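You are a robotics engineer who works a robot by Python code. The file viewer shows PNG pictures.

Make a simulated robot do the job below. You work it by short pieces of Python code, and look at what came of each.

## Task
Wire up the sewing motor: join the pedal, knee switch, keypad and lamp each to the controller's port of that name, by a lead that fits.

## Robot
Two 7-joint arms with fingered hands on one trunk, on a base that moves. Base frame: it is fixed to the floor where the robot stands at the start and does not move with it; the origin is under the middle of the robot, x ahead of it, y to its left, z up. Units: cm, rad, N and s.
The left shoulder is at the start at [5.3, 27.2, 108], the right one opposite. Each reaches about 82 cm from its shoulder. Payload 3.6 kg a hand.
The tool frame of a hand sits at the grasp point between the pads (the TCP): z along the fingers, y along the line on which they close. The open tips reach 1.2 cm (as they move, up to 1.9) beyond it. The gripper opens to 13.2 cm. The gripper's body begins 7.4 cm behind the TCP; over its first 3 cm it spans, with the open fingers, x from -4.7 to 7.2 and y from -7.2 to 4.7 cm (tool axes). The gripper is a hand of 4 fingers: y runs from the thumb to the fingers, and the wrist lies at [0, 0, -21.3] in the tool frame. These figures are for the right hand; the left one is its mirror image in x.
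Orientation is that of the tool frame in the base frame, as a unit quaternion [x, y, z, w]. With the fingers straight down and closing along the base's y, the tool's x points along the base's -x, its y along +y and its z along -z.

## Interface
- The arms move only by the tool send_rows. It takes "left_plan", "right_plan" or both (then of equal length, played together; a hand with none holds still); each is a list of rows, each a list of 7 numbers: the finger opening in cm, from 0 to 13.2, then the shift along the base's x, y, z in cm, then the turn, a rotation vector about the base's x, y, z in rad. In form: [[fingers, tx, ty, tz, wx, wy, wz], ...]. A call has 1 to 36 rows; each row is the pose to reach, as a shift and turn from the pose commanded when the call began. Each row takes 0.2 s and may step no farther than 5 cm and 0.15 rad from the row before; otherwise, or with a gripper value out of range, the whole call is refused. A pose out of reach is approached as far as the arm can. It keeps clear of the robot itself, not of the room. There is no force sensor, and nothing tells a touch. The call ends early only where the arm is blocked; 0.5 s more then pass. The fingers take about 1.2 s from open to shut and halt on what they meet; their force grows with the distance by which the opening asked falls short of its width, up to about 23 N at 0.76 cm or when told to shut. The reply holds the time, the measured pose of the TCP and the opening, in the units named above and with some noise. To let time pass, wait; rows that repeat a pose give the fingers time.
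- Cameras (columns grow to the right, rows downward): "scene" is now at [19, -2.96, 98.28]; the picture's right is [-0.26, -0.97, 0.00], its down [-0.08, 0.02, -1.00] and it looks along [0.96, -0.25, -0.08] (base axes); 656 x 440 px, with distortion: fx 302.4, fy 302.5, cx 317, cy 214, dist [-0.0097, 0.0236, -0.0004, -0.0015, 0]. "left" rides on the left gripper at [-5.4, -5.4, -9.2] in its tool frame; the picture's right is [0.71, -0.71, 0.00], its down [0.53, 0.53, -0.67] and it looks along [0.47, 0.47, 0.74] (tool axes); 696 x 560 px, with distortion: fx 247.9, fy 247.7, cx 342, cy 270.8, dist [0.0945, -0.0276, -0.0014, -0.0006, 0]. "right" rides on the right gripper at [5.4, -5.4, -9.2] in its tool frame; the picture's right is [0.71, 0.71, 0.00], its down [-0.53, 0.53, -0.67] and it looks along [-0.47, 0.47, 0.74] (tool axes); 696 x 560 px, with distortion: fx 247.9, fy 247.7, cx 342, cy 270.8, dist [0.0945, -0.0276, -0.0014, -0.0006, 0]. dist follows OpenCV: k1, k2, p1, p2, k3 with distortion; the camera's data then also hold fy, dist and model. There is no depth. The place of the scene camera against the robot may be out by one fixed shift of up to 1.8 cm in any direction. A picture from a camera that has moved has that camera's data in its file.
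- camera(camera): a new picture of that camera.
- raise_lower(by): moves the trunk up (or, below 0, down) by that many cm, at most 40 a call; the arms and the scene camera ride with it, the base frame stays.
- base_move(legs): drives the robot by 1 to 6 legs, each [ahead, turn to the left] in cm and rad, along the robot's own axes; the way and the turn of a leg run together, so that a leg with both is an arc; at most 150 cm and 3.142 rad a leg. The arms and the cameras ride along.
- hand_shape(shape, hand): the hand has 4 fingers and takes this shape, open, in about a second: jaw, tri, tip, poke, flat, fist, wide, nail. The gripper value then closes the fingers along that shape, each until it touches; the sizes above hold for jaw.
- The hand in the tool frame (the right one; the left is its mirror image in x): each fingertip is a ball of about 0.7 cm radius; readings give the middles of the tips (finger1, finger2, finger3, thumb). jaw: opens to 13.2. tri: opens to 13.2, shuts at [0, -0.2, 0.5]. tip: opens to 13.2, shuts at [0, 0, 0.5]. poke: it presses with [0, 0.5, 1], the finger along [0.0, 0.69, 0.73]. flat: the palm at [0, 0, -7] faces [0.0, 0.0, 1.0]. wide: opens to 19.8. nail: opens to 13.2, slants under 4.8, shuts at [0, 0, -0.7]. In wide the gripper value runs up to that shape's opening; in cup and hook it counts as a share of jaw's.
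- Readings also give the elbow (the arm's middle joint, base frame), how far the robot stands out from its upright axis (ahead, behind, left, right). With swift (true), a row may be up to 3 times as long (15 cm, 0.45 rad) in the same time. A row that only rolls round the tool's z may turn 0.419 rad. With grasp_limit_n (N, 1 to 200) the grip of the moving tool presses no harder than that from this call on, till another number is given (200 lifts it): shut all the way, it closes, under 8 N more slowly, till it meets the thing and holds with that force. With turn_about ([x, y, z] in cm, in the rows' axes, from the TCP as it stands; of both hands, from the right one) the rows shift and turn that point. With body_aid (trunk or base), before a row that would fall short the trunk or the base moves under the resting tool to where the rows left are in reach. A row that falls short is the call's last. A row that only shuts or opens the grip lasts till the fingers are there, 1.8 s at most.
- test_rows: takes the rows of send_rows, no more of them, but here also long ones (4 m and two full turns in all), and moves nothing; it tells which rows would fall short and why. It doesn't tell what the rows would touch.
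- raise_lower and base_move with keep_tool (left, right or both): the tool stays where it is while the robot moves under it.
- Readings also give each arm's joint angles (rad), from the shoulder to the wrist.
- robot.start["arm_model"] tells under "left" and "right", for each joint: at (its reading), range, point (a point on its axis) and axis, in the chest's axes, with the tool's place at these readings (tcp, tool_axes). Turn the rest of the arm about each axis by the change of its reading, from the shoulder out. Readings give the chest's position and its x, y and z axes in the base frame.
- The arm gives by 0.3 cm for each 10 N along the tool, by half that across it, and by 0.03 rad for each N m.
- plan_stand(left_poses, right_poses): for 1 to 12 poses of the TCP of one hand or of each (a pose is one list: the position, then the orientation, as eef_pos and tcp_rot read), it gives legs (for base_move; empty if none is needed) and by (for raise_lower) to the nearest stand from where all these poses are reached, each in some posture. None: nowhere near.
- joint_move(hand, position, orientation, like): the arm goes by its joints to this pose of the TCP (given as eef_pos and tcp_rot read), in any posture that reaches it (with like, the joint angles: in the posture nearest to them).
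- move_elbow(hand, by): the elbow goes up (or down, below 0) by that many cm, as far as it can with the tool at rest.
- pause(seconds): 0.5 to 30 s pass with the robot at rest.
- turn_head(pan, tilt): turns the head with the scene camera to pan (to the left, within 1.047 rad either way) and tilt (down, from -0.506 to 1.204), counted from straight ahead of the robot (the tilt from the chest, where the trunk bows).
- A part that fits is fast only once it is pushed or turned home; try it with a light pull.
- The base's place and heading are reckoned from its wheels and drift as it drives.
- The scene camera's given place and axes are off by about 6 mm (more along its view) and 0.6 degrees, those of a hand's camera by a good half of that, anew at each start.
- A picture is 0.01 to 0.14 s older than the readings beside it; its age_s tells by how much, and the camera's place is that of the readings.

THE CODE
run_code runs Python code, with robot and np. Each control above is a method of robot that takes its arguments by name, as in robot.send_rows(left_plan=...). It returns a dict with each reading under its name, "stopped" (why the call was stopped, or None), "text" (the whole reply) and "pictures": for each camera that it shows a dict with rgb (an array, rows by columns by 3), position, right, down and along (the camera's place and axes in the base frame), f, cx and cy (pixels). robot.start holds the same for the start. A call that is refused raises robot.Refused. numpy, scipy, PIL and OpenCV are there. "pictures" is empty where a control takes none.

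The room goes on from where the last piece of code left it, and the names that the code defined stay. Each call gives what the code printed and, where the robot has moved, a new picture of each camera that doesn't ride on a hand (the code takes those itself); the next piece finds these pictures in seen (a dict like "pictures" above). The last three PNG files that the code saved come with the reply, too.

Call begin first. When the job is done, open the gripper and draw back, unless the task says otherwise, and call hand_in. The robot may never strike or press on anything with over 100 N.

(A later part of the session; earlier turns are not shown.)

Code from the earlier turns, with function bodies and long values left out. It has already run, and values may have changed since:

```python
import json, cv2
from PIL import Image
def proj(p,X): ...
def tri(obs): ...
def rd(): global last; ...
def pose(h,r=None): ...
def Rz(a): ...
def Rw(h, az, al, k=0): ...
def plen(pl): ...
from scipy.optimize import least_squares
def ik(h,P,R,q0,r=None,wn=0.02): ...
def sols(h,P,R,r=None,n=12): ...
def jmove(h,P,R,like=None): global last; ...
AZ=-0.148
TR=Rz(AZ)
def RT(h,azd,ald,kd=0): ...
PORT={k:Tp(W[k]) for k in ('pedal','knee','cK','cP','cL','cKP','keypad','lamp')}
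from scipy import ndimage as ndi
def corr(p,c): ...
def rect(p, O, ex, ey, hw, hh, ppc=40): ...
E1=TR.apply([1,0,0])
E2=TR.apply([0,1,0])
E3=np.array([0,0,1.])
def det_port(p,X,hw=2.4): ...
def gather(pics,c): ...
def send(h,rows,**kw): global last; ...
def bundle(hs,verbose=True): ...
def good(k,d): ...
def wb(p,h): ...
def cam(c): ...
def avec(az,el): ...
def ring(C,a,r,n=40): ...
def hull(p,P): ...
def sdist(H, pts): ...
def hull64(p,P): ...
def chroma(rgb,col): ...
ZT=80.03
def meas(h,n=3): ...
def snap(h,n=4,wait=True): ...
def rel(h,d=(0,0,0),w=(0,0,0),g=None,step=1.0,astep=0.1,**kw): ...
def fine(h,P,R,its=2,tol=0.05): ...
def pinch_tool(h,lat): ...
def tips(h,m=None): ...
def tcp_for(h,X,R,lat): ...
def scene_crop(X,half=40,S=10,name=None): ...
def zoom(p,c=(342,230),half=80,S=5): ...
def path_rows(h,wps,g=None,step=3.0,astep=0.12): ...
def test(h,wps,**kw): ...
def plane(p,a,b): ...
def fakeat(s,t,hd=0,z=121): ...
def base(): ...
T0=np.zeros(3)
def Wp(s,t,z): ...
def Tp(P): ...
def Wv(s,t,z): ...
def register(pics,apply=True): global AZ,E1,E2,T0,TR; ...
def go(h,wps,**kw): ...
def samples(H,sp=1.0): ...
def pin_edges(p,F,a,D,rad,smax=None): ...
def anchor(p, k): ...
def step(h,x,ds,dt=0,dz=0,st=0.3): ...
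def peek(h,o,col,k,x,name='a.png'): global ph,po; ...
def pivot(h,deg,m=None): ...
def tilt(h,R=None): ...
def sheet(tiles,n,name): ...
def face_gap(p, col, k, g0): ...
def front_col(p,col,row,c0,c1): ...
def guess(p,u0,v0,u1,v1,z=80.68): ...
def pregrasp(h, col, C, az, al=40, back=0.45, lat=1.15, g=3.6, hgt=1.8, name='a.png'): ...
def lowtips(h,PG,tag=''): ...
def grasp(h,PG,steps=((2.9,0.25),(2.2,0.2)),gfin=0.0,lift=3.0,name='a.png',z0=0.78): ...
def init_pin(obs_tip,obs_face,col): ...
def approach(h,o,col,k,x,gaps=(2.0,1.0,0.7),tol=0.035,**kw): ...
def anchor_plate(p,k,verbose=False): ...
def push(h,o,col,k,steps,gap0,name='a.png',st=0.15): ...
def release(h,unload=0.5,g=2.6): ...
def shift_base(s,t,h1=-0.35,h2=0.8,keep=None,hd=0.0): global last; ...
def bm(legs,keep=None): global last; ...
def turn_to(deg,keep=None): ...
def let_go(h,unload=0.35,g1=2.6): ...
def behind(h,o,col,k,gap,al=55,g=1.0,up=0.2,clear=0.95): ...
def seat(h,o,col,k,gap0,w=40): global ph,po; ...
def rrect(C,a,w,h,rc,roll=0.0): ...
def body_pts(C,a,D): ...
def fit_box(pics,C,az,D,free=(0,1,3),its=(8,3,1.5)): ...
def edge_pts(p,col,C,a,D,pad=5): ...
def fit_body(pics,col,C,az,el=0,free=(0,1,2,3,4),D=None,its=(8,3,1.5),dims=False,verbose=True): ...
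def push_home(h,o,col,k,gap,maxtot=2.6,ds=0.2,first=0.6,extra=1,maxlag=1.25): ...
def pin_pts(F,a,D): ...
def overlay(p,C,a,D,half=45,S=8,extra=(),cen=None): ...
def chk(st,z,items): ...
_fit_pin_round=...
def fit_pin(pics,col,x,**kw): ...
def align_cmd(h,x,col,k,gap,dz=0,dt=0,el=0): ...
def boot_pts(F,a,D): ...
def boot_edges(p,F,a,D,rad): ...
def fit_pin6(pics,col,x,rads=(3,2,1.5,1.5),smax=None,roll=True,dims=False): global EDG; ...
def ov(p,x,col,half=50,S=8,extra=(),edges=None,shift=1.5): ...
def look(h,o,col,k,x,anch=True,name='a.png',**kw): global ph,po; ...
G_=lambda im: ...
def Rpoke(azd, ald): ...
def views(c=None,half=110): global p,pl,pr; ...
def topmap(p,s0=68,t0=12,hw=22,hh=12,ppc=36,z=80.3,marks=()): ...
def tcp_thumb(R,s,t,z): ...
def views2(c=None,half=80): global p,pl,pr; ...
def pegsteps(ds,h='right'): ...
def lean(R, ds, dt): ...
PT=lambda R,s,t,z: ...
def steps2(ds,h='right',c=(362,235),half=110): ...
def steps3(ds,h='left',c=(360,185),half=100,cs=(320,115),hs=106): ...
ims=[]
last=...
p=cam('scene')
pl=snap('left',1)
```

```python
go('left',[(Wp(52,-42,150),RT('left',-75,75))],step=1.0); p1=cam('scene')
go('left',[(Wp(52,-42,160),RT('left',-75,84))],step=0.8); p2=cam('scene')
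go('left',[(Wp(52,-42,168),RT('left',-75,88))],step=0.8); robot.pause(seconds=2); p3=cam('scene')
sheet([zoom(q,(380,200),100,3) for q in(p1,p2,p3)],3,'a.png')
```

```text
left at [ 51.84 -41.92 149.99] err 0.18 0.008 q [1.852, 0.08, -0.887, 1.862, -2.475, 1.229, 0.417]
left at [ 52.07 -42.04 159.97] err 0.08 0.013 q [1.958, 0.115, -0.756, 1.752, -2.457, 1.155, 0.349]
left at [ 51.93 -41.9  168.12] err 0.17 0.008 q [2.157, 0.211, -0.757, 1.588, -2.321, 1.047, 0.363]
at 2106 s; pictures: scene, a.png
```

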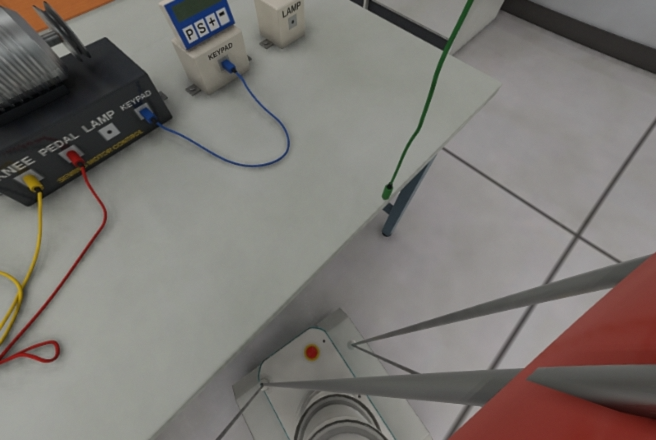

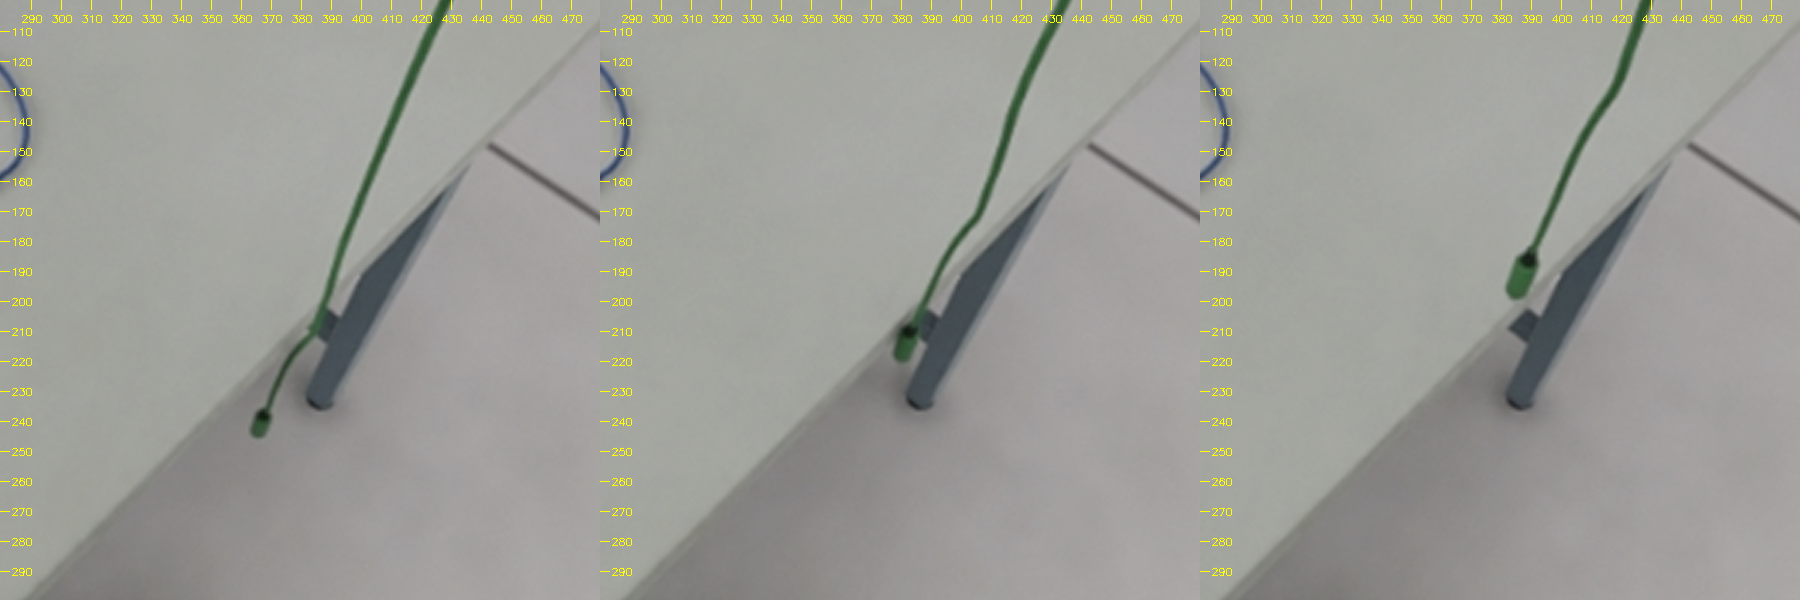

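```python
go('left',[(Wp(64,-40,168),RT('left',-65,92))],step=0.8)
turn_to(-24)
test('left',[(Wp(71.5,-51,167),RT('left',-60,98))],step=3)
robot.turn_head(pan=-0.15,tilt=0.95); rd(); p=cam('scene'); print(Tp(pose('left')[0]))
```

```text
left at [ 63.9  -39.98 167.79] err 0.23 0.007 q [2.014, 0.304, -0.813, 1.562, -2.457, 0.99, 0.339]
base [31.13 -9.96] -24.3 None [] L [ 56.91 -45.3  167.92] R [ 46.18 -63.77 122.12]
6 rows: every row is in reach
left fingertips at the last pose, as now bent (base frame): [[61.9, -62.1, 167.1], [62.7, -62.4, 166.1], [61.1, -63.1, 166.1], [61.3, -62.5, 167.4]]
[ 57.15 -45.34 167.86]
at 2118 s; pictures: scene
```

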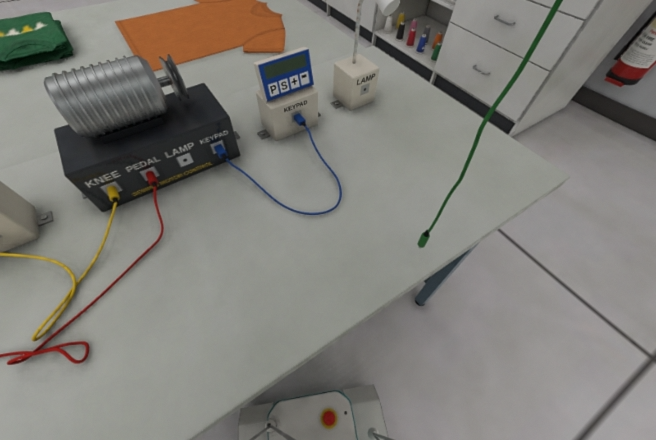

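```python
go('left',[(Wp(71.5,-51,167.5),RT('left',-60,98))],step=0.7); robot.pause(seconds=3); ims=[]
p=cam('scene'); c=proj(p,Wp(69,-46,81)); ims.append(zoom(p,c,80,4))
for d in((0,0,-3.0),(-1.5,0.7,-2.5)):
    rel('left',Wv(*d),step=0.4); robot.pause(seconds=1); p=cam('scene'); ims.append(zoom(p,c,80,4))
sheet(ims,3,'a.png'); print(Tp(pose('left')[0]))
```

```text
left at [ 71.29 -50.93 167.43] err 0.23 0.004 q [1.997, 0.171, -0.911, 1.108, -2.745, 0.852, 0.37]
[ 69.98 -50.47 161.99]
at 2136 s; pictures: scene, a.png
```

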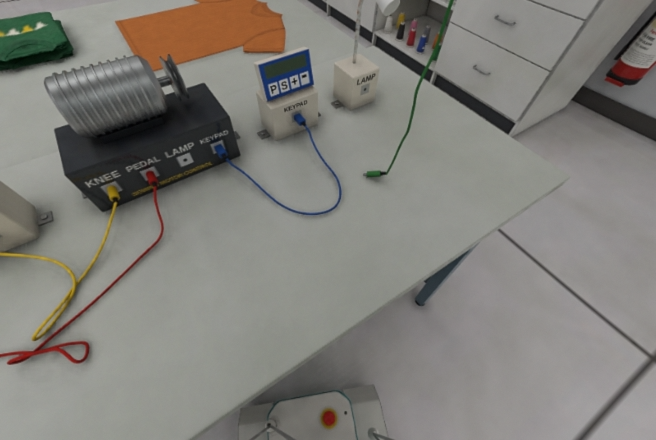

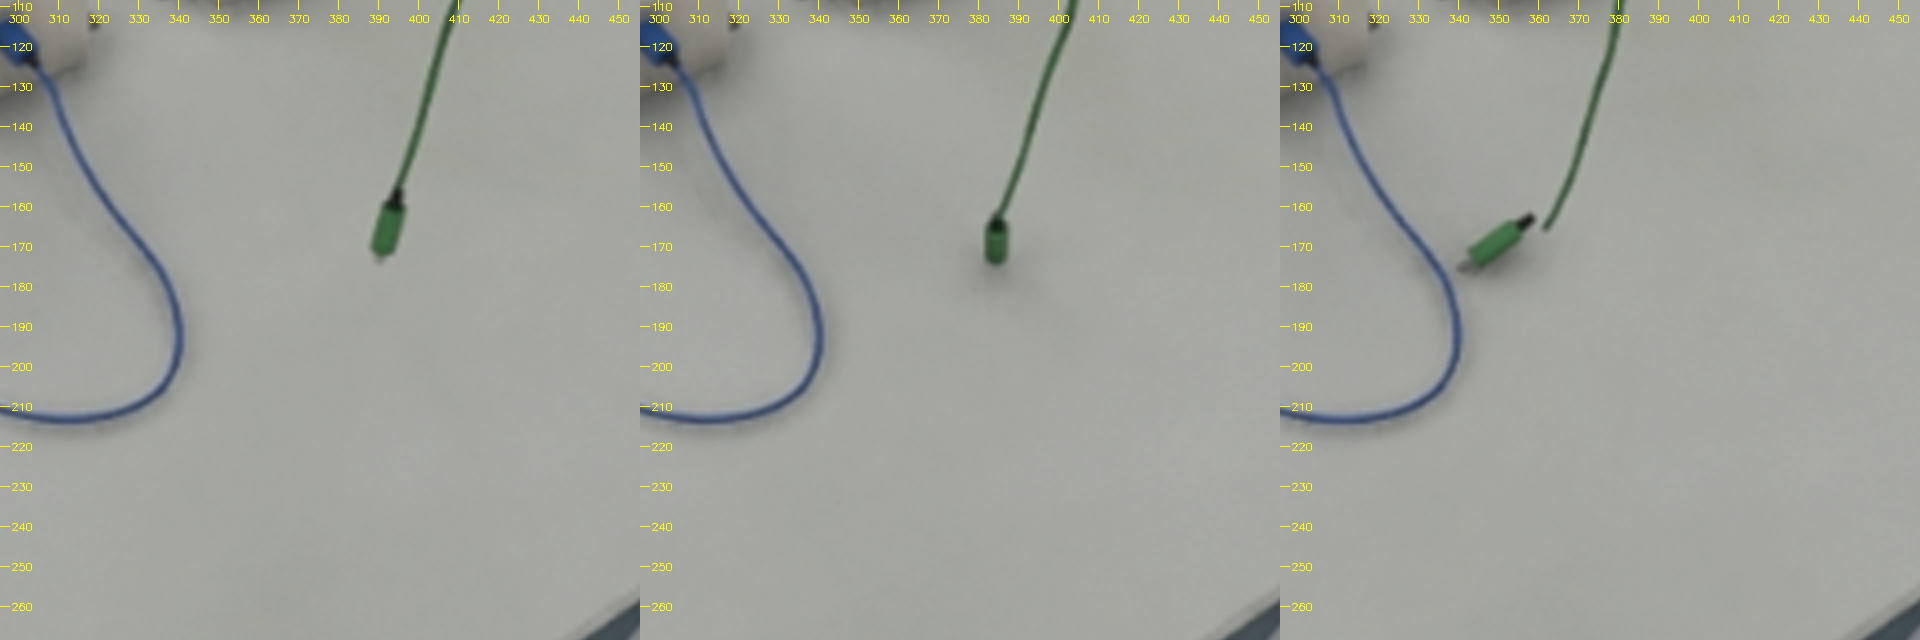

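```python
ims=[]
for i in range(3):
    robot.pause(seconds=1); p=cam('scene'); ims.append(zoom(p,(370,170),50,6))
sheet(ims,3,'a.png'); Image.fromarray(topmap(p,68,-46,16,12,36)).save('b.png')
```

```text
at 2142 s; pictures: scene, a.png, b.png
```

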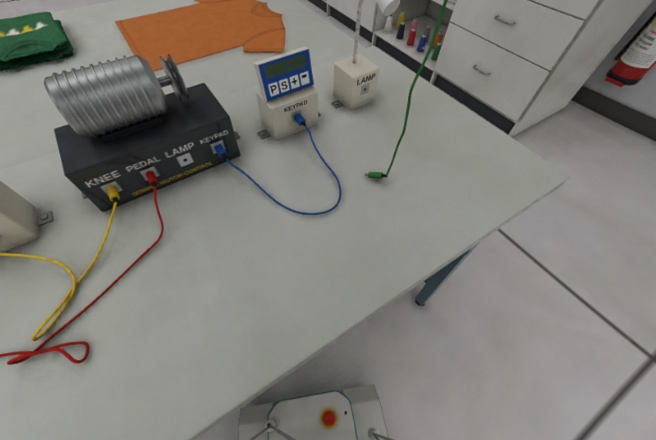

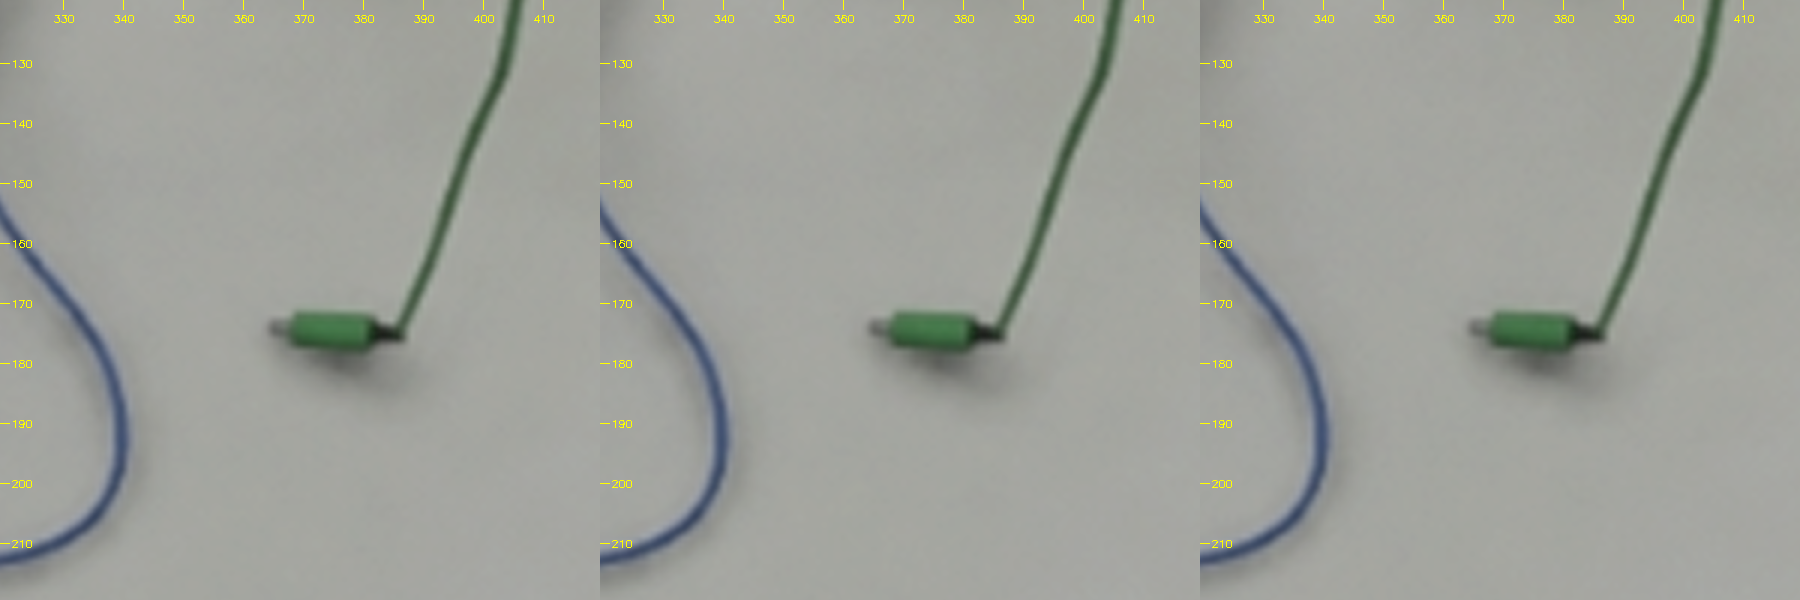

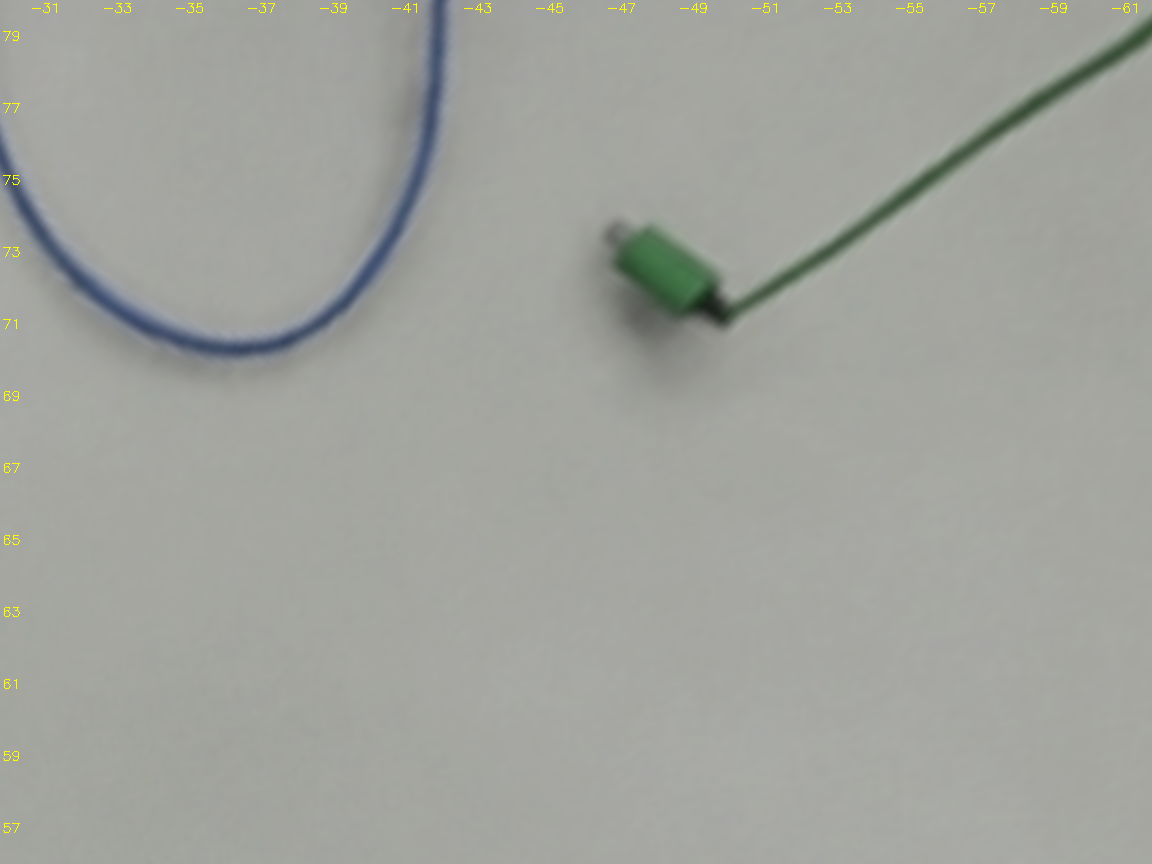

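```python
go('left',[(Wp(65,-51,159.5),RT('left',-65,92)),(Wp(63,-48,155),RT('left',-65,86))],step=0.6); p1=cam('scene')
go('left',[(Wp(63,-40,147),RT('left',-60,78)),(Wp(63.5,-26,132),RT('left',-50,62))],step=1.0); p=cam('scene')
sheet([topmap(p1,68,-36,24,16,22),topmap(p,68,-36,24,16,22)],1,'a.png')
```

```text
left at [ 63.04 -47.82 155.01] err 0.18 0.003 q [1.911, 0.258, -1.052, 1.611, -2.663, 1.126, 0.565]
left at [ 63.32 -25.92 132.08] err 0.22 0.006 q [1.623, 0.522, -1.278, 2.452, -2.55, 1.738, 0.965]
at 2156 s; pictures: scene, a.png
```

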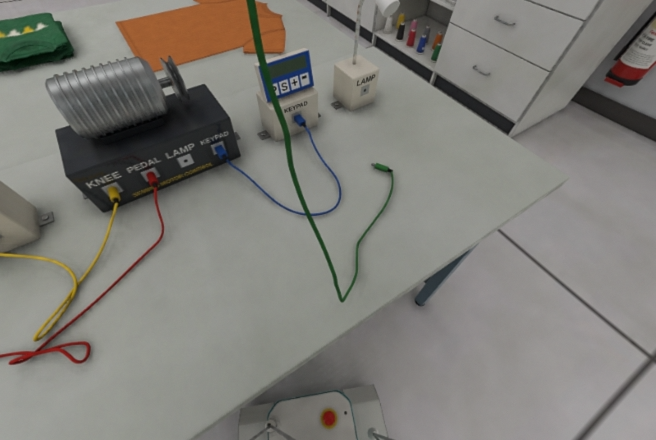

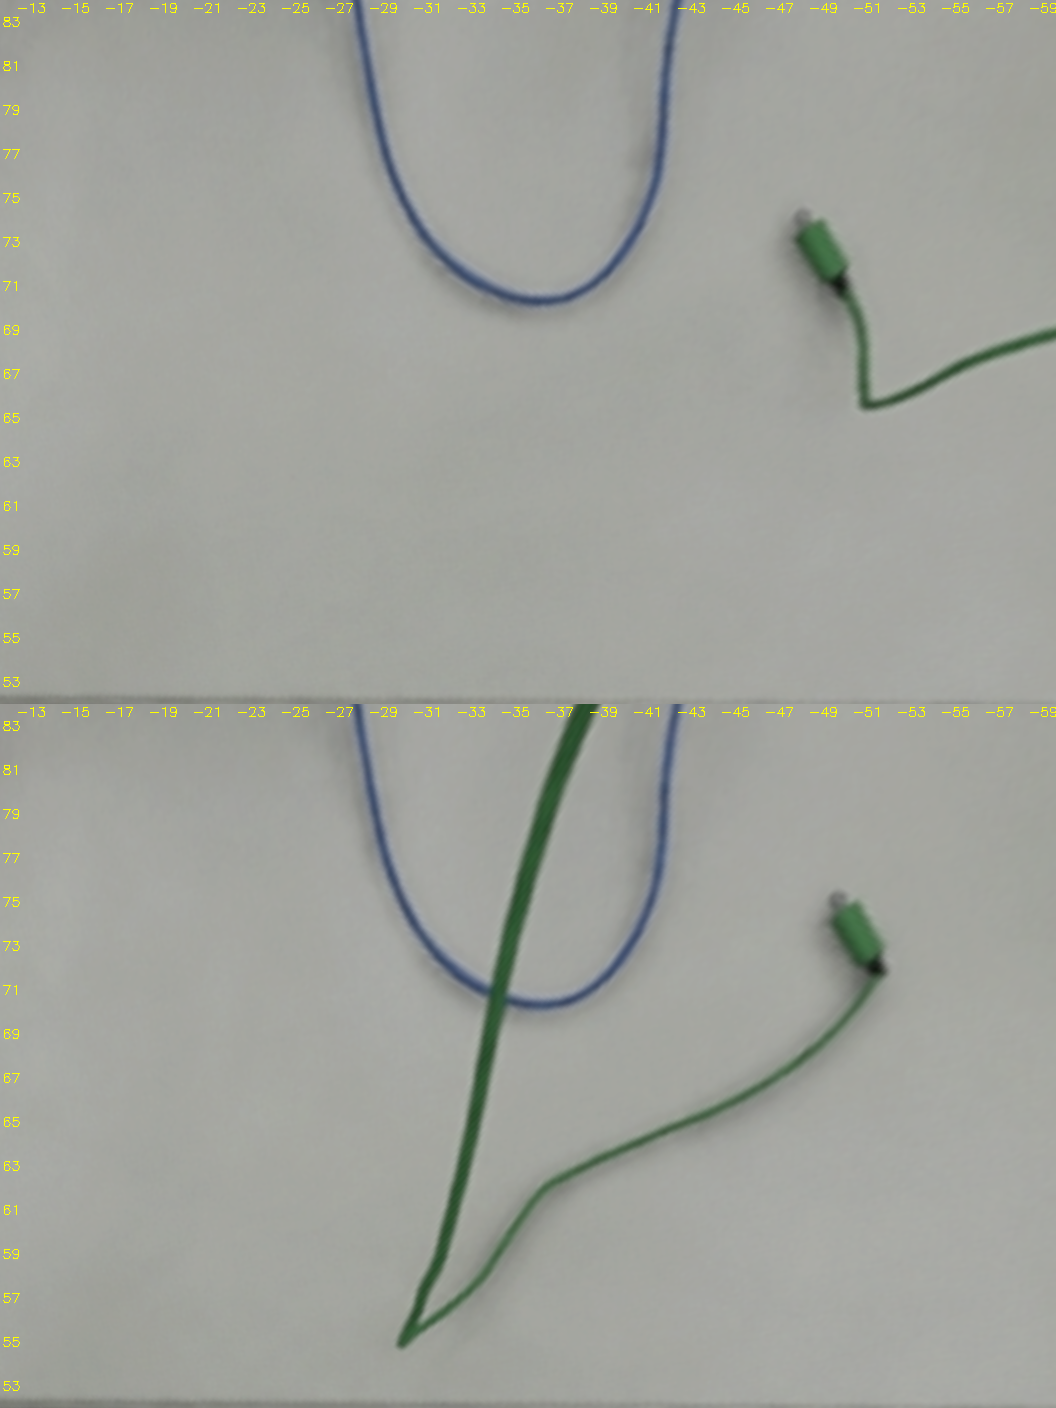

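```python
go('left',[(Wp(72,-26,131),RT('left',-40,62))],step=1.0)
turn_to(-4); robot.turn_head(pan=-0.25,tilt=0.95); rd(); p1=cam('scene')
last=robot.raise_lower(by=-10); print(Tp(pose('left')[0])); p=cam('scene')
sheet([topmap(p1,68,-26,30,16,22),topmap(p,68,-26,30,16,22)],1,'a.png')
```

```text
left at [ 71.92 -26.1  130.88] err 0.18 0.006 q [1.555, 0.63, -1.304, 2.293, -2.595, 1.649, 0.913]
base [ 31.12 -11.19] -4.6 None [] L [ 75.3  -12.39 130.78] R [ 63.63 -56.62 122.11]
[ 75.03 -12.29 120.73]
at 2167 s; pictures: scene, a.png
```

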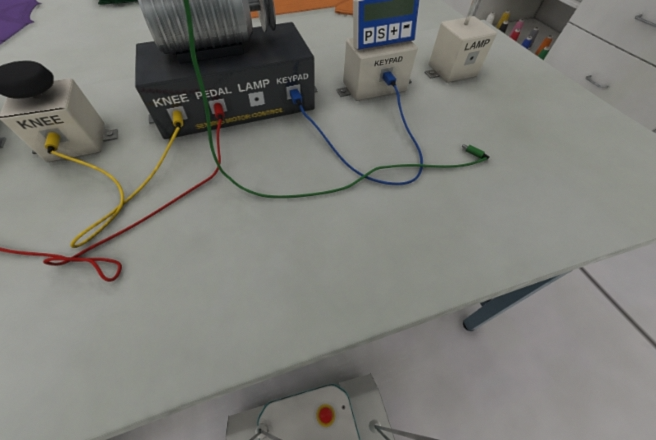

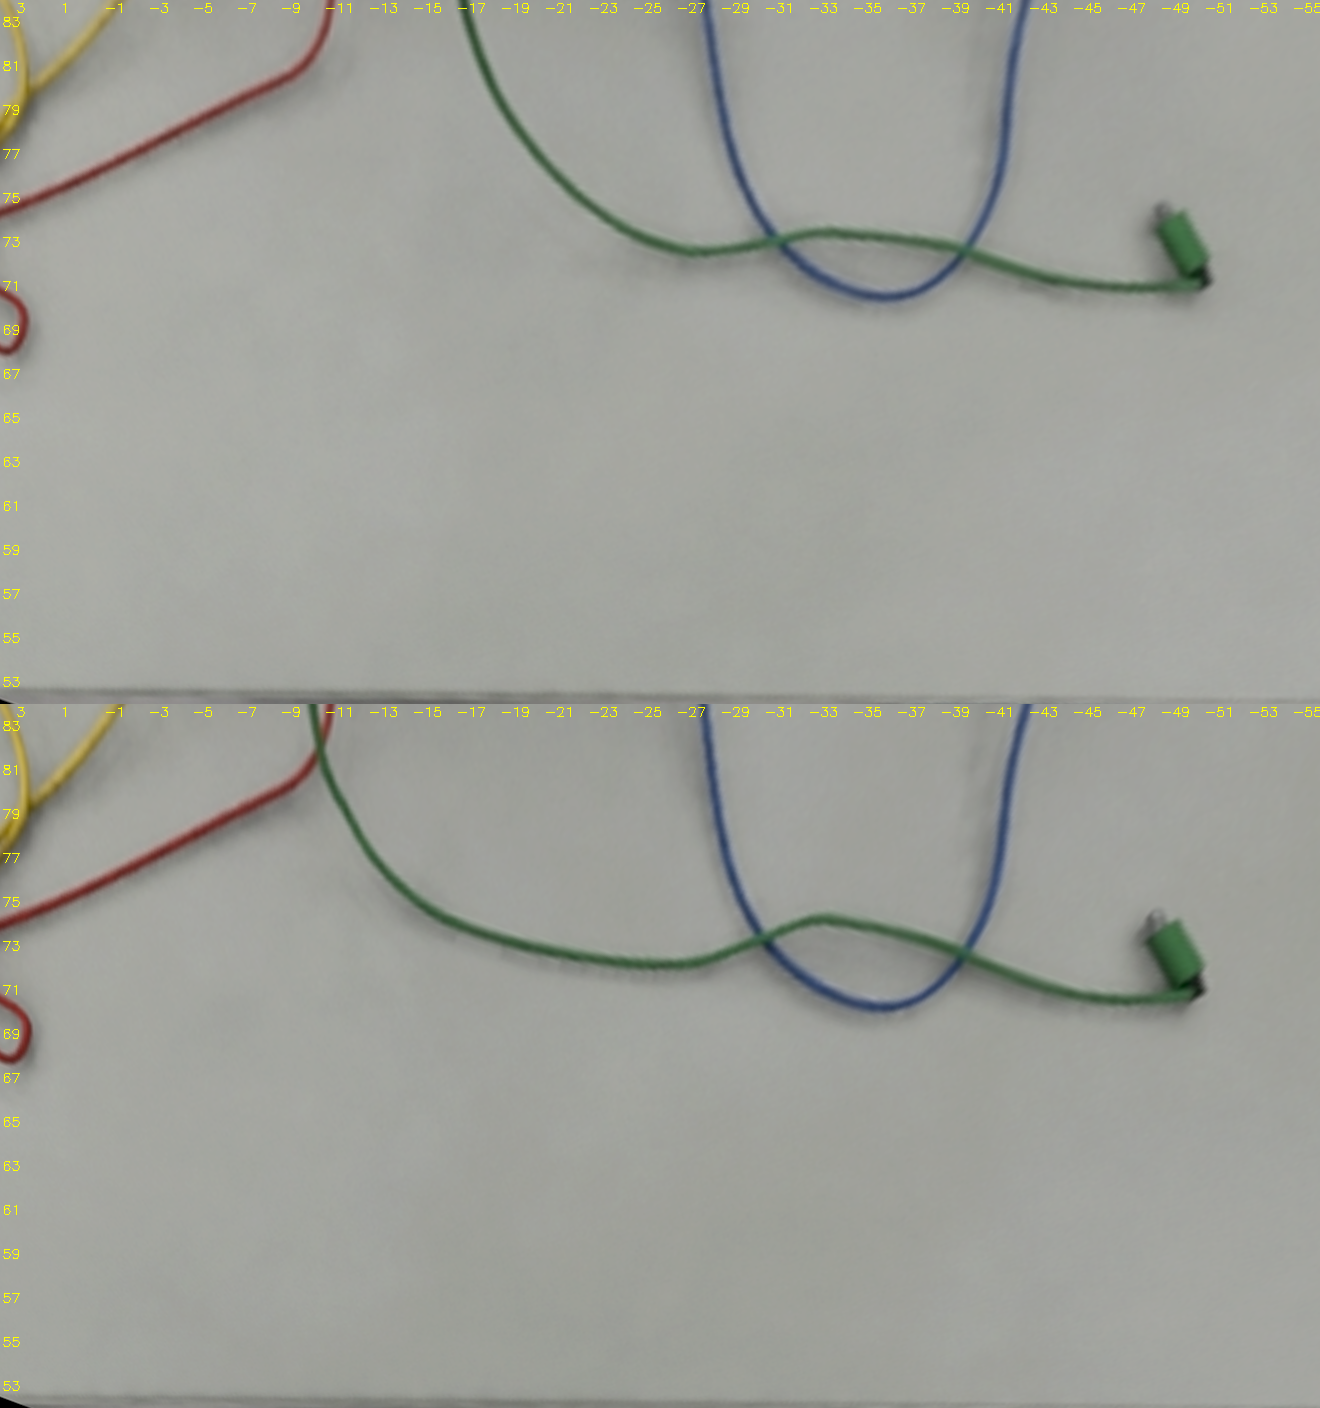

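```python
go('left',[(Wp(68,-12,116),RT('left',-25,58))],step=1.0)
last=robot.raise_lower(by=-12); print(Tp(pose('left')[0]),last['chest position'],last['left_joint angles'],Tp(np.array(last['left_elbow'])))
test('left',[(Wp(72,-10,98),RT('left',-10,50)),(Wp(83,-18.4,88),RT('left',0,46)),(Wp(89.5,-18.4,85.3),RT('left',0,50))])
robot.turn_head(pan=-0.2,tilt=0.7); rd(); p=cam('scene')
```

```text
left at [ 68.   -12.02 116.09] err 0.09 0.005 q [1.553, 0.557, -1.422, 2.468, -2.62, 1.74, 1.061]
[ 68.08 -12.04 104.12] [29.54, -15.74, 116.38] [1.346, 0.497, -1.248, 2.475, -2.719, 1.873, 0.834] [ 68.43  18.98 112.49]
12 rows: every row is in reach
left fingertips at the last pose, as now bent (base frame): [[85.3, -33.4, 85.6], [85.1, -32.7, 84.5], [84.8, -34.4, 84.4], [85.6, -34.2, 85.6]]
at 2176 s; pictures: scene
```

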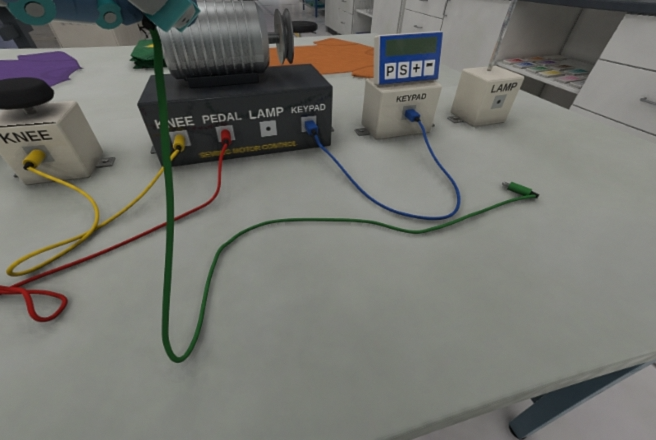

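```python
go('left',[(Wp(72,-10,97),RT('left',-10,50)),(Wp(82.5,-18.4,87.5),RT('left',0,46))],step=1.2)
print(Tp(pose('right')[0]),last['right_joint angles'])
test('right',[(Wp(74,-42,96),RT('right',40,45)),(Wp(81.5,-30,89),RT('right',65,55)),(Wp(83.5,-29,88.5),RT('right',65,55))])
```

```text
left at [ 82.63 -18.3   87.77] err 0.32 0.01 q [1.417, 0.185, -1.546, 1.477, -2.557, 1.463, 1.045]
[ 63.62 -56.66 100.18] [0.374, 2.124, -0.557, 2.342, -1.546, 0.716, -0.162]
14 rows: every row is in reach
right fingertips at the last pose, as now bent (base frame): [[79.1, -42.7, 89.3], [78.2, -43.9, 87.1], [76.0, -42.4, 87.1], [76.9, -41.1, 89.3]]
at 2184 s; pictures: scene
```

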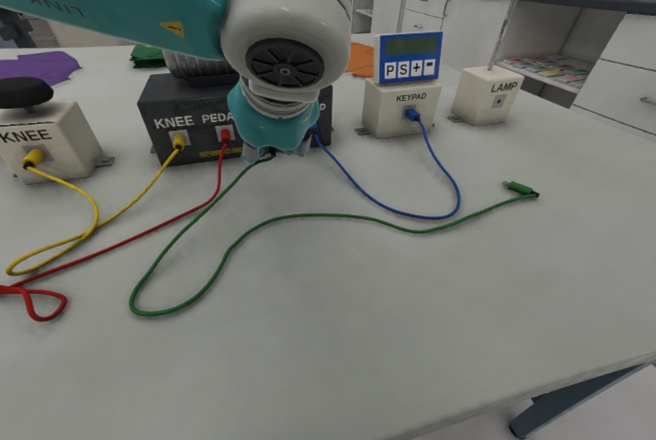

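```python
go('right',[(Wp(74,-42,96),RT('right',40,45)),(Wp(81.5,-30,89),RT('right',65,55))],step=2.5)
pl=snap('left'); pr=snap('right',wait=False)
register([pl,pr],apply=False)
for q in(pl,pr):
    d,_=det_port(q,Wp(*PORT['cL'])); print(d and d['uv'],proj(q,Wp(*PORT['cL'])))
sheet([G_(pl['rgb']),G_(pr['rgb'])],2,'a.png')
```

```text
right at [ 81.34 -29.92  89.05] err 0.19 0.003 q [0.688, 0.881, -0.759, 1.674, -1.489, 0.771, -1.503]
register 2 ports ['cL'] shift [-0.024, -1.07] turn 0.0 rms 0.61
[353.47 118.4 ] [337.88 117.93]
[413.9   89.03] [406.78  76.89]
at 2193 s; pictures: scene, a.png
```

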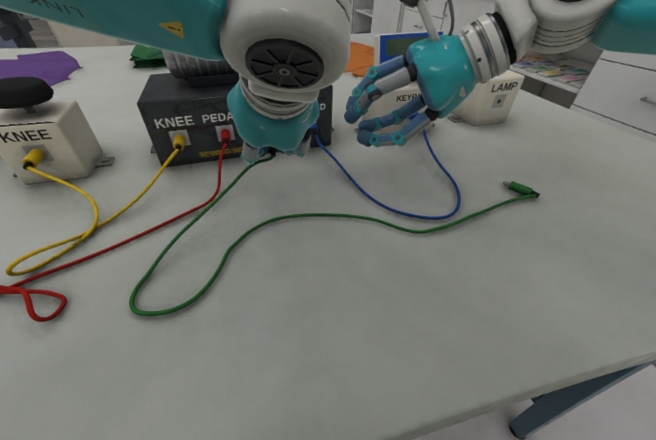

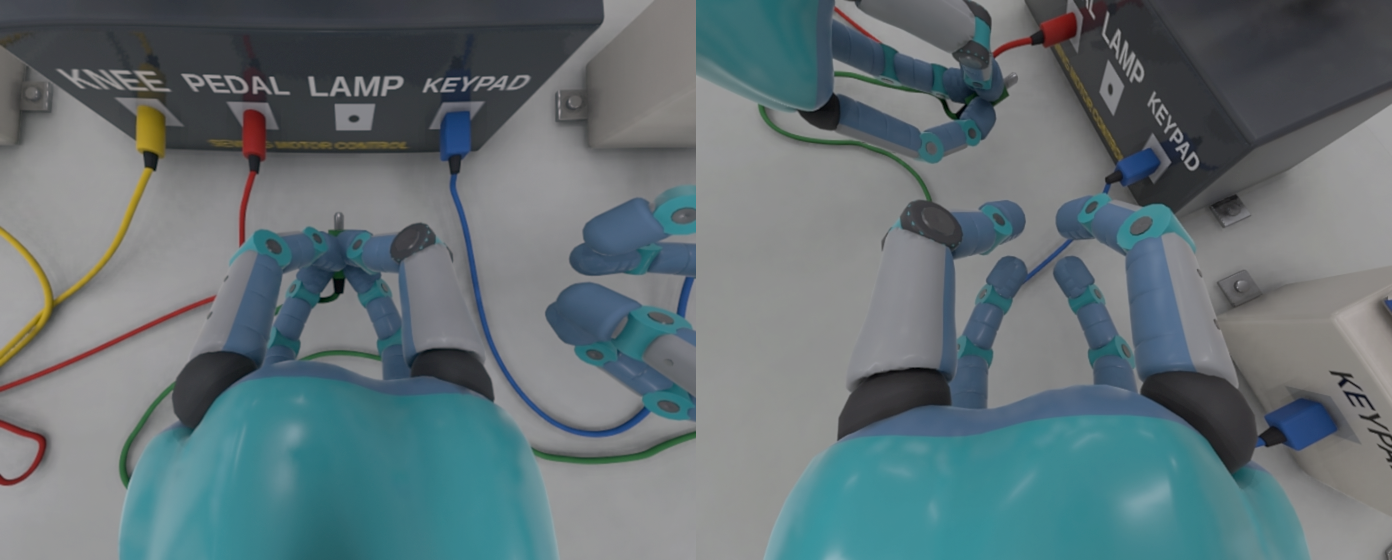

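```python
register([pl,pr])
def plate_edges(p,k,rad):
    X=Wp(*PORT[k]); Q=np.array([X+1.2*(a*E2+b*E3) for a,b in((1,1),(1,-1),(-1,-1),(-1,1))])
    g=p['rgb'].astype(np.float32); gray=cv2.GaussianBlur(g.mean(2),(0,0),0.6); sat=g.max(2)-g.min(2)
    sign=-1 if k[0]=='c' or k=='pedal' else 1
    H=hull64(p,Q); P,N=samples(H); ts=np.arange(-rad-.5,rad+.51,0.25); S=P[:,None,:]+N[:,None,:]*ts[None,:,None]
    ins=(S[...,0].min(1)>1)&(S[...,1].min(1)>1)&(S[...,0].max(1)<g.shape[1]-2)
    pr_=ndi.map_coordinates(gray,[S[...,1],S[...,0]],order=3,mode='nearest'); sa=ndi.map_coordinates(sat,[S[...,1],S[...,0]],order=1,mode='nearest')
    gr=sign*(pr_[:,4:]-pr_[:,:-4]); j=gr.argmax(1); I=np.arange(len(j)); ok=ins&(gr[I,j]>(12 if sign<0 else 4))&(j>0)&(j<gr.shape[1]-1)&(sa.max(1)<(22 if sign<0 else 36))
    return Q,(P+N*ts[2:-2][j][:,None])[ok]
def register_plates(obs,apply=True,rads=(4,3,2)):
    global T0,TR,AZ,E1,E2
    for rad in rads:
        D=[(p,*plate_edges(p,k,rad)) for p,k in obs]; c=np.mean([Wp(*PORT[k]) for _,k in obs],0)*[1,1,0]
        f=lambda x: np.r_[np.concatenate([sdist(hull64(p,Rz(x[2]).apply(Q-c)+c+[x[0],x[1],x[3]]),E) for p,Q,E in D if len(E)]),x[2]/0.05,x[3]*3]
        s=least_squares(f,np.zeros(4),loss='cauchy',f_scale=0.5); x=s.x
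        print('plates',[len(d[2]) for d in D],'shift',np.round(TR.inv().apply([x[0],x[1],x[3]]),3).tolist(),'turn deg',round(np.degrees(x[2]),2),'med',round(np.median(abs(s.fun)),2))
        if not apply: return
        T0=Rz(x[2]).apply(T0-c)+c+[x[0],x[1],0]; AZ+=x[2]; TR=Rz(AZ); E1=TR.apply([1,0,0]);E2=TR.apply([0,1,0])
register_plates([(pl,k) for k in('cK','cP','cL','cKP')]+[(pr,k) for k in('cL','cKP')],apply=False)
register_plates([(pl,k) for k in('cK','cP','cL','cKP')],apply=False)
print(base())
```

```text
register 2 ports ['cL'] shift [-0.024, -1.07] turn 0.0 rms 0.61
register 2 ports ['cL'] shift [0.001, -0.001] turn 0.0 rms 0.62
plates [104, 99, 127, 98, 122, 86] shift [0.032, 0.04, 0.031] turn deg -0.53 med 0.23
plates [104, 99, 127, 98] shift [0.037, 0.051, 0.043] turn deg -0.61 med 0.14
(array([ 31.14, -10.12]), np.float64(-4.566550602989202))
at 2193 s; pictures: none, as the robot has not moved
```

```python
register_plates([(pl,k) for k in('cK','cP','cL','cKP')]+[(pr,k) for k in('cL','cKP')])
def fit_pin(pics,col,x,**kw):
    return fit_pin6(pics,col,x,**kw) if col in('blue','green') else _fit_pin_round(pics,col,x,**kw)
go('left',[(Wp(86,-18.4,86),RT('left',0,46))],step=1.0)
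go('right',[(Wp(83.8,-28.8,88.3),RT('right',65,55))],step=1.0)
ph=snap('left'); po=snap('right',wait=False)
X=Wp(88,-18.4,85.2)
sheet([zoom(ph,proj(ph,X),60,7),zoom(po,proj(po,X),60,7)],2,'a.png')
```

```text
plates [104, 99, 127, 98, 122, 86] shift [0.032, 0.04, 0.031] turn deg -0.53 med 0.23
plates [119, 103, 127, 99, 122, 85] shift [-0.004, -0.001, 0.035] turn deg -0.01 med 0.24
plates [120, 104, 127, 100, 121, 86] shift [-0.001, 0.001, 0.036] turn deg -0.0 med 0.23
left at [ 86.12 -18.29  85.95] err 0.17 0.003 q [1.398, 0.141, -1.555, 1.297, -2.573, 1.33, 0.983]
right at [ 83.82 -28.92  88.31] err 0.13 0.006 q [0.728, 0.817, -0.759, 1.545, -1.45, 0.799, -1.585]
at 2200 s; pictures: scene, a.png
```

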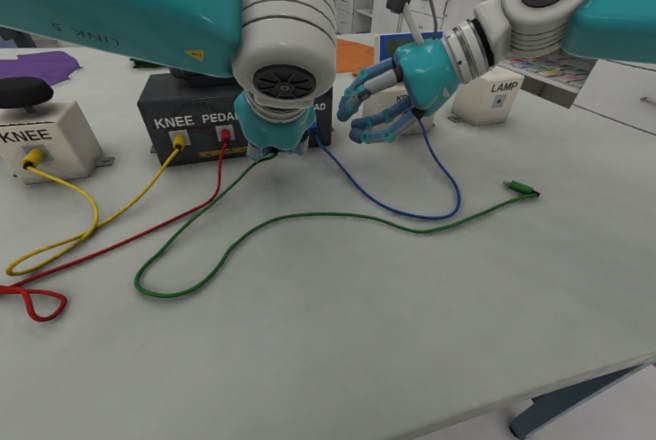

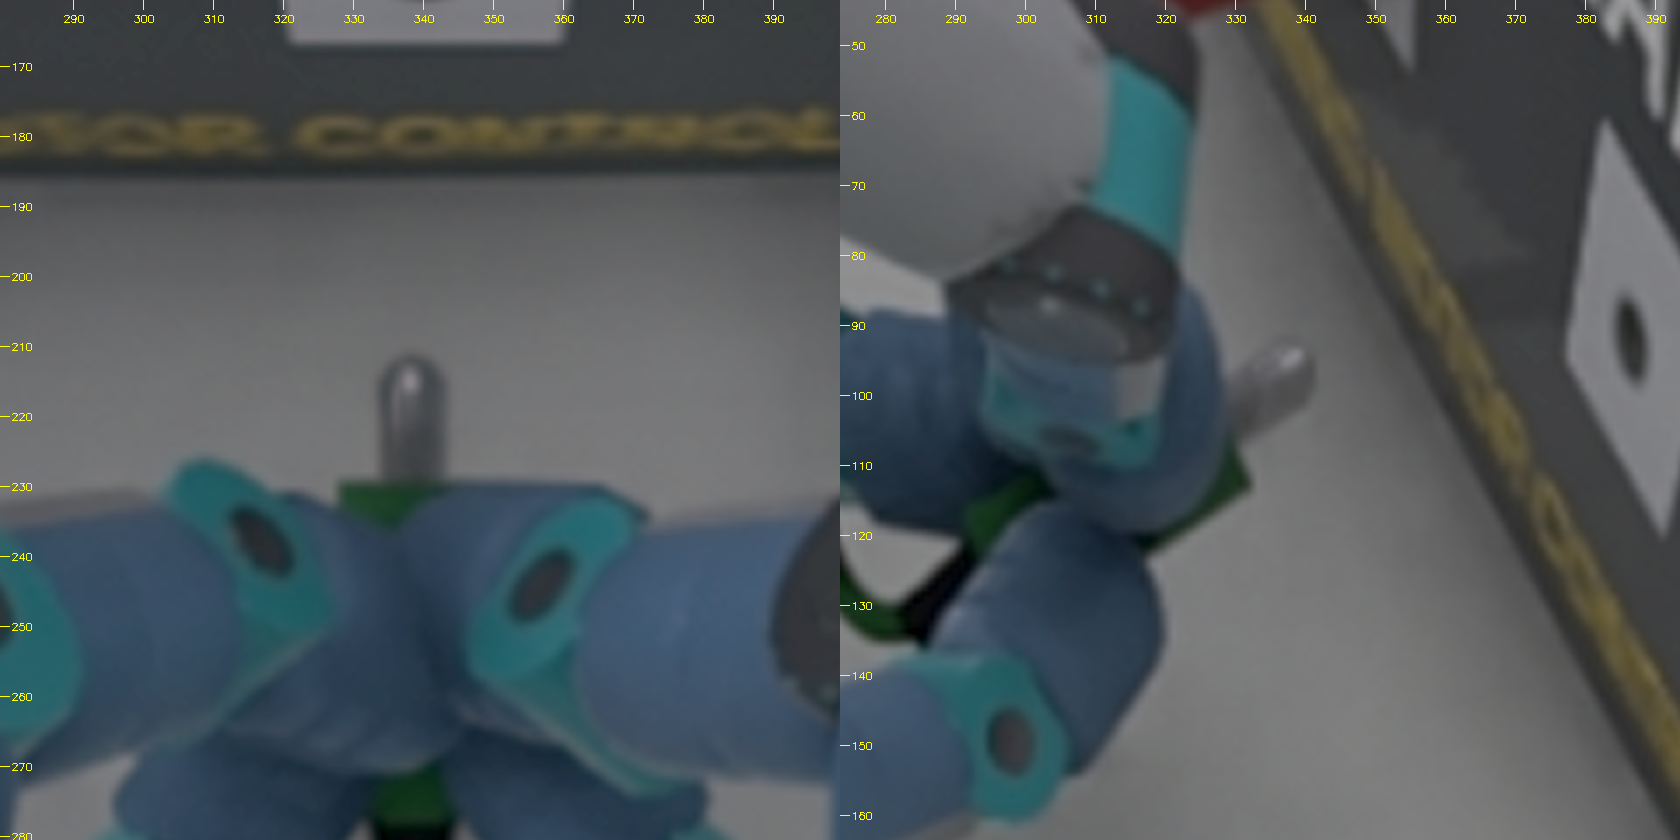

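```python
tip,e=tri([(ph,338.3,211.3),(po,340.5,94)]); print(Tp(tip),e)
bo,e=tri([(ph,338.8,295),(po,284,133)]); print(Tp(bo),e); a=(tip-bo)/np.linalg.norm(tip-bo); print(np.linalg.norm(tip-bo),TR.inv().apply(a))
x=np.r_[tip-a*0.95,np.arctan2(a[1],a[0]),np.arcsin(a[2])]
x=look('left','right','green','cL',x,anch='plate',roll=False)
print(tips('left'))
```

```text
[ 88.48 -18.27  85.61] [array([ 0.1, -0.5]), array([-0.4,  0.2])]
[ 84.11 -18.26  84.38] [array([ 0.3, -2.1]), array([-1.7,  0.3])]
4.535411183195362 [ 0.96 -0.    0.27]
  plate anchor [-0.05  0.02] 129 0.16
  plate anchor [-0.05 -0.01] 130 0.24
pin: face [87.554, -18.214, 85.208] tip [88.464, -18.225, 85.48] az -0.71 el 16.63 roll -0.0 med 0.17 [30, 38] [79, 48] [13, 28]
  tip - port [-3.546, 0.131, 1.04]
[[ 86.08 -18.06  86.16]
 [ 85.7  -17.35  85.07]
 [ 85.75 -19.11  85.11]
 [ 86.5  -18.77  86.26]]
at 2209 s; pictures: scene, a.png
```

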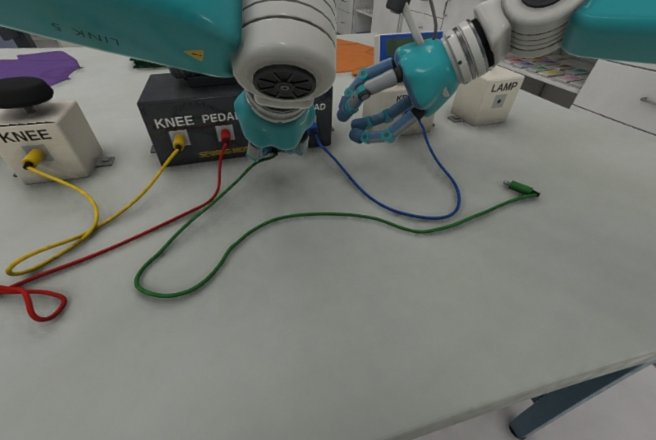

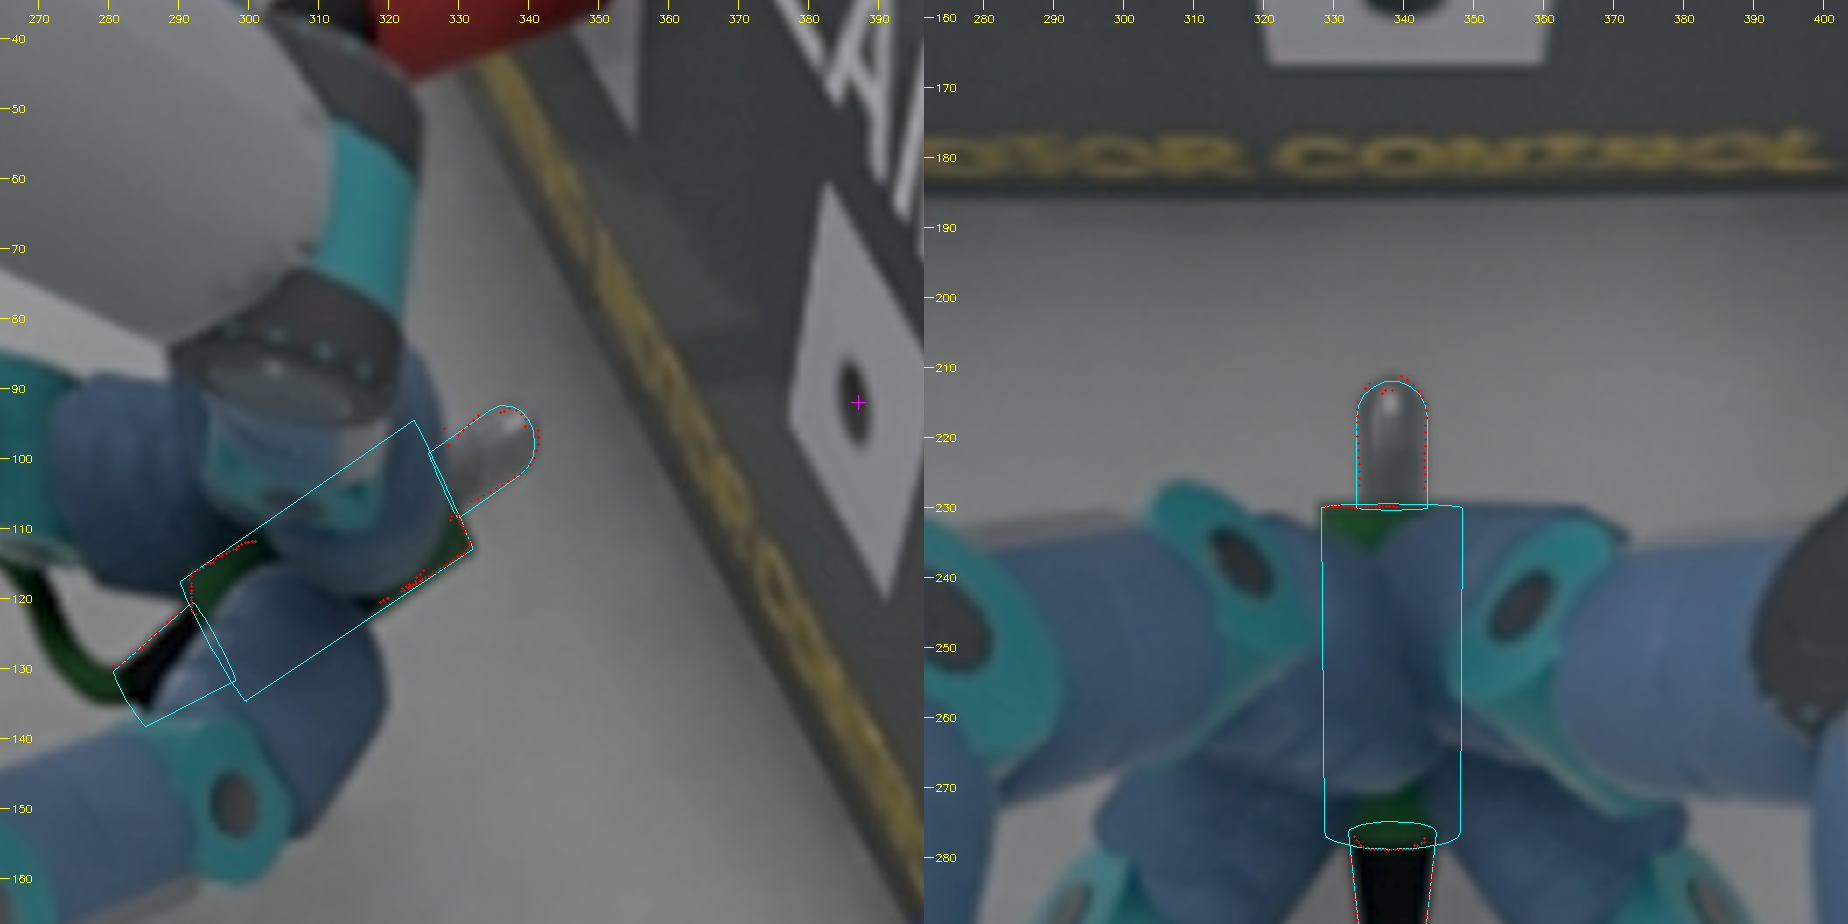

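```python
def xtool(h,x):
    P,R,_=meas(h,2); a=avec(*x[3:5]); return R.inv().apply(x[:3]-P),R.inv().apply(a)
def xworld(h,ft,at):
    P,R,_=meas(h,2); a=R.apply(at); return np.r_[P+R.apply(ft),np.arctan2(a[1],a[0]),np.arcsin(a[2])]
ft,at=xtool('left',x)
go('left',[(Wp(81,-18.4,83.2),RT('left',0,45))],step=0.8)
x=xworld('left',ft,at); a=avec(*x[3:5]); print('rear bottom z',(x[:3]-a*2.6)[2]-0.55-ZT,'boot',(x[:3]-a*3.6)[2]-0.26-ZT,tips('left')[1:3,2]-ZT)
dz=-((x[:3]-a*2.6)[2]-0.55-ZT)
ims=[]
for d in (dz+0.05,-0.3,-0.25):
    rel('left',[0,0,d],step=0.25); x=xworld('left',ft,at)
    po=snap('right',2); ph=snap('left',2,wait=False); x=fit_pin([po,ph],'green',x,roll=False); ft,at=xtool('left',x); print('low tips',tips('left')[1:3,2]-ZT)
    ims.append(ov(po,x,'green',half=54,S=6,shift=-0.8))
sheet(ims,3,'a.png')
```

```text
left at [ 80.86 -18.28  83.11] err 0.2 0.007 q [1.37, 0.12, -1.634, 1.421, -2.597, 1.401, 1.124]
rear bottom z 1.0580838528603067 boot 1.0799269311418271 [2.2  2.24]
pin: face [82.4, -18.45, 81.672] tip [83.332, -18.433, 81.854] az 1.03 el 11.07 roll 0.0 med 0.17 [24, 38] [43, 47] [0, 0]
low tips [1.45 1.49]
pin: face [82.41, -18.431, 81.19] tip [83.349, -18.368, 81.324] az 3.81 el 8.11 roll -0.0 med 0.17 [23, 37] [48, 47] [0, 0]
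low tips [1.08 1.1 ]
pin: face [82.47, -18.448, 81.107] tip [83.413, -18.385, 81.204] az 3.84 el 5.81 roll -0.0 med 0.16 [24, 35] [45, 48] [0, 0]
low tips [1.04 1.06]
at 2246 s; pictures: scene, a.png
```

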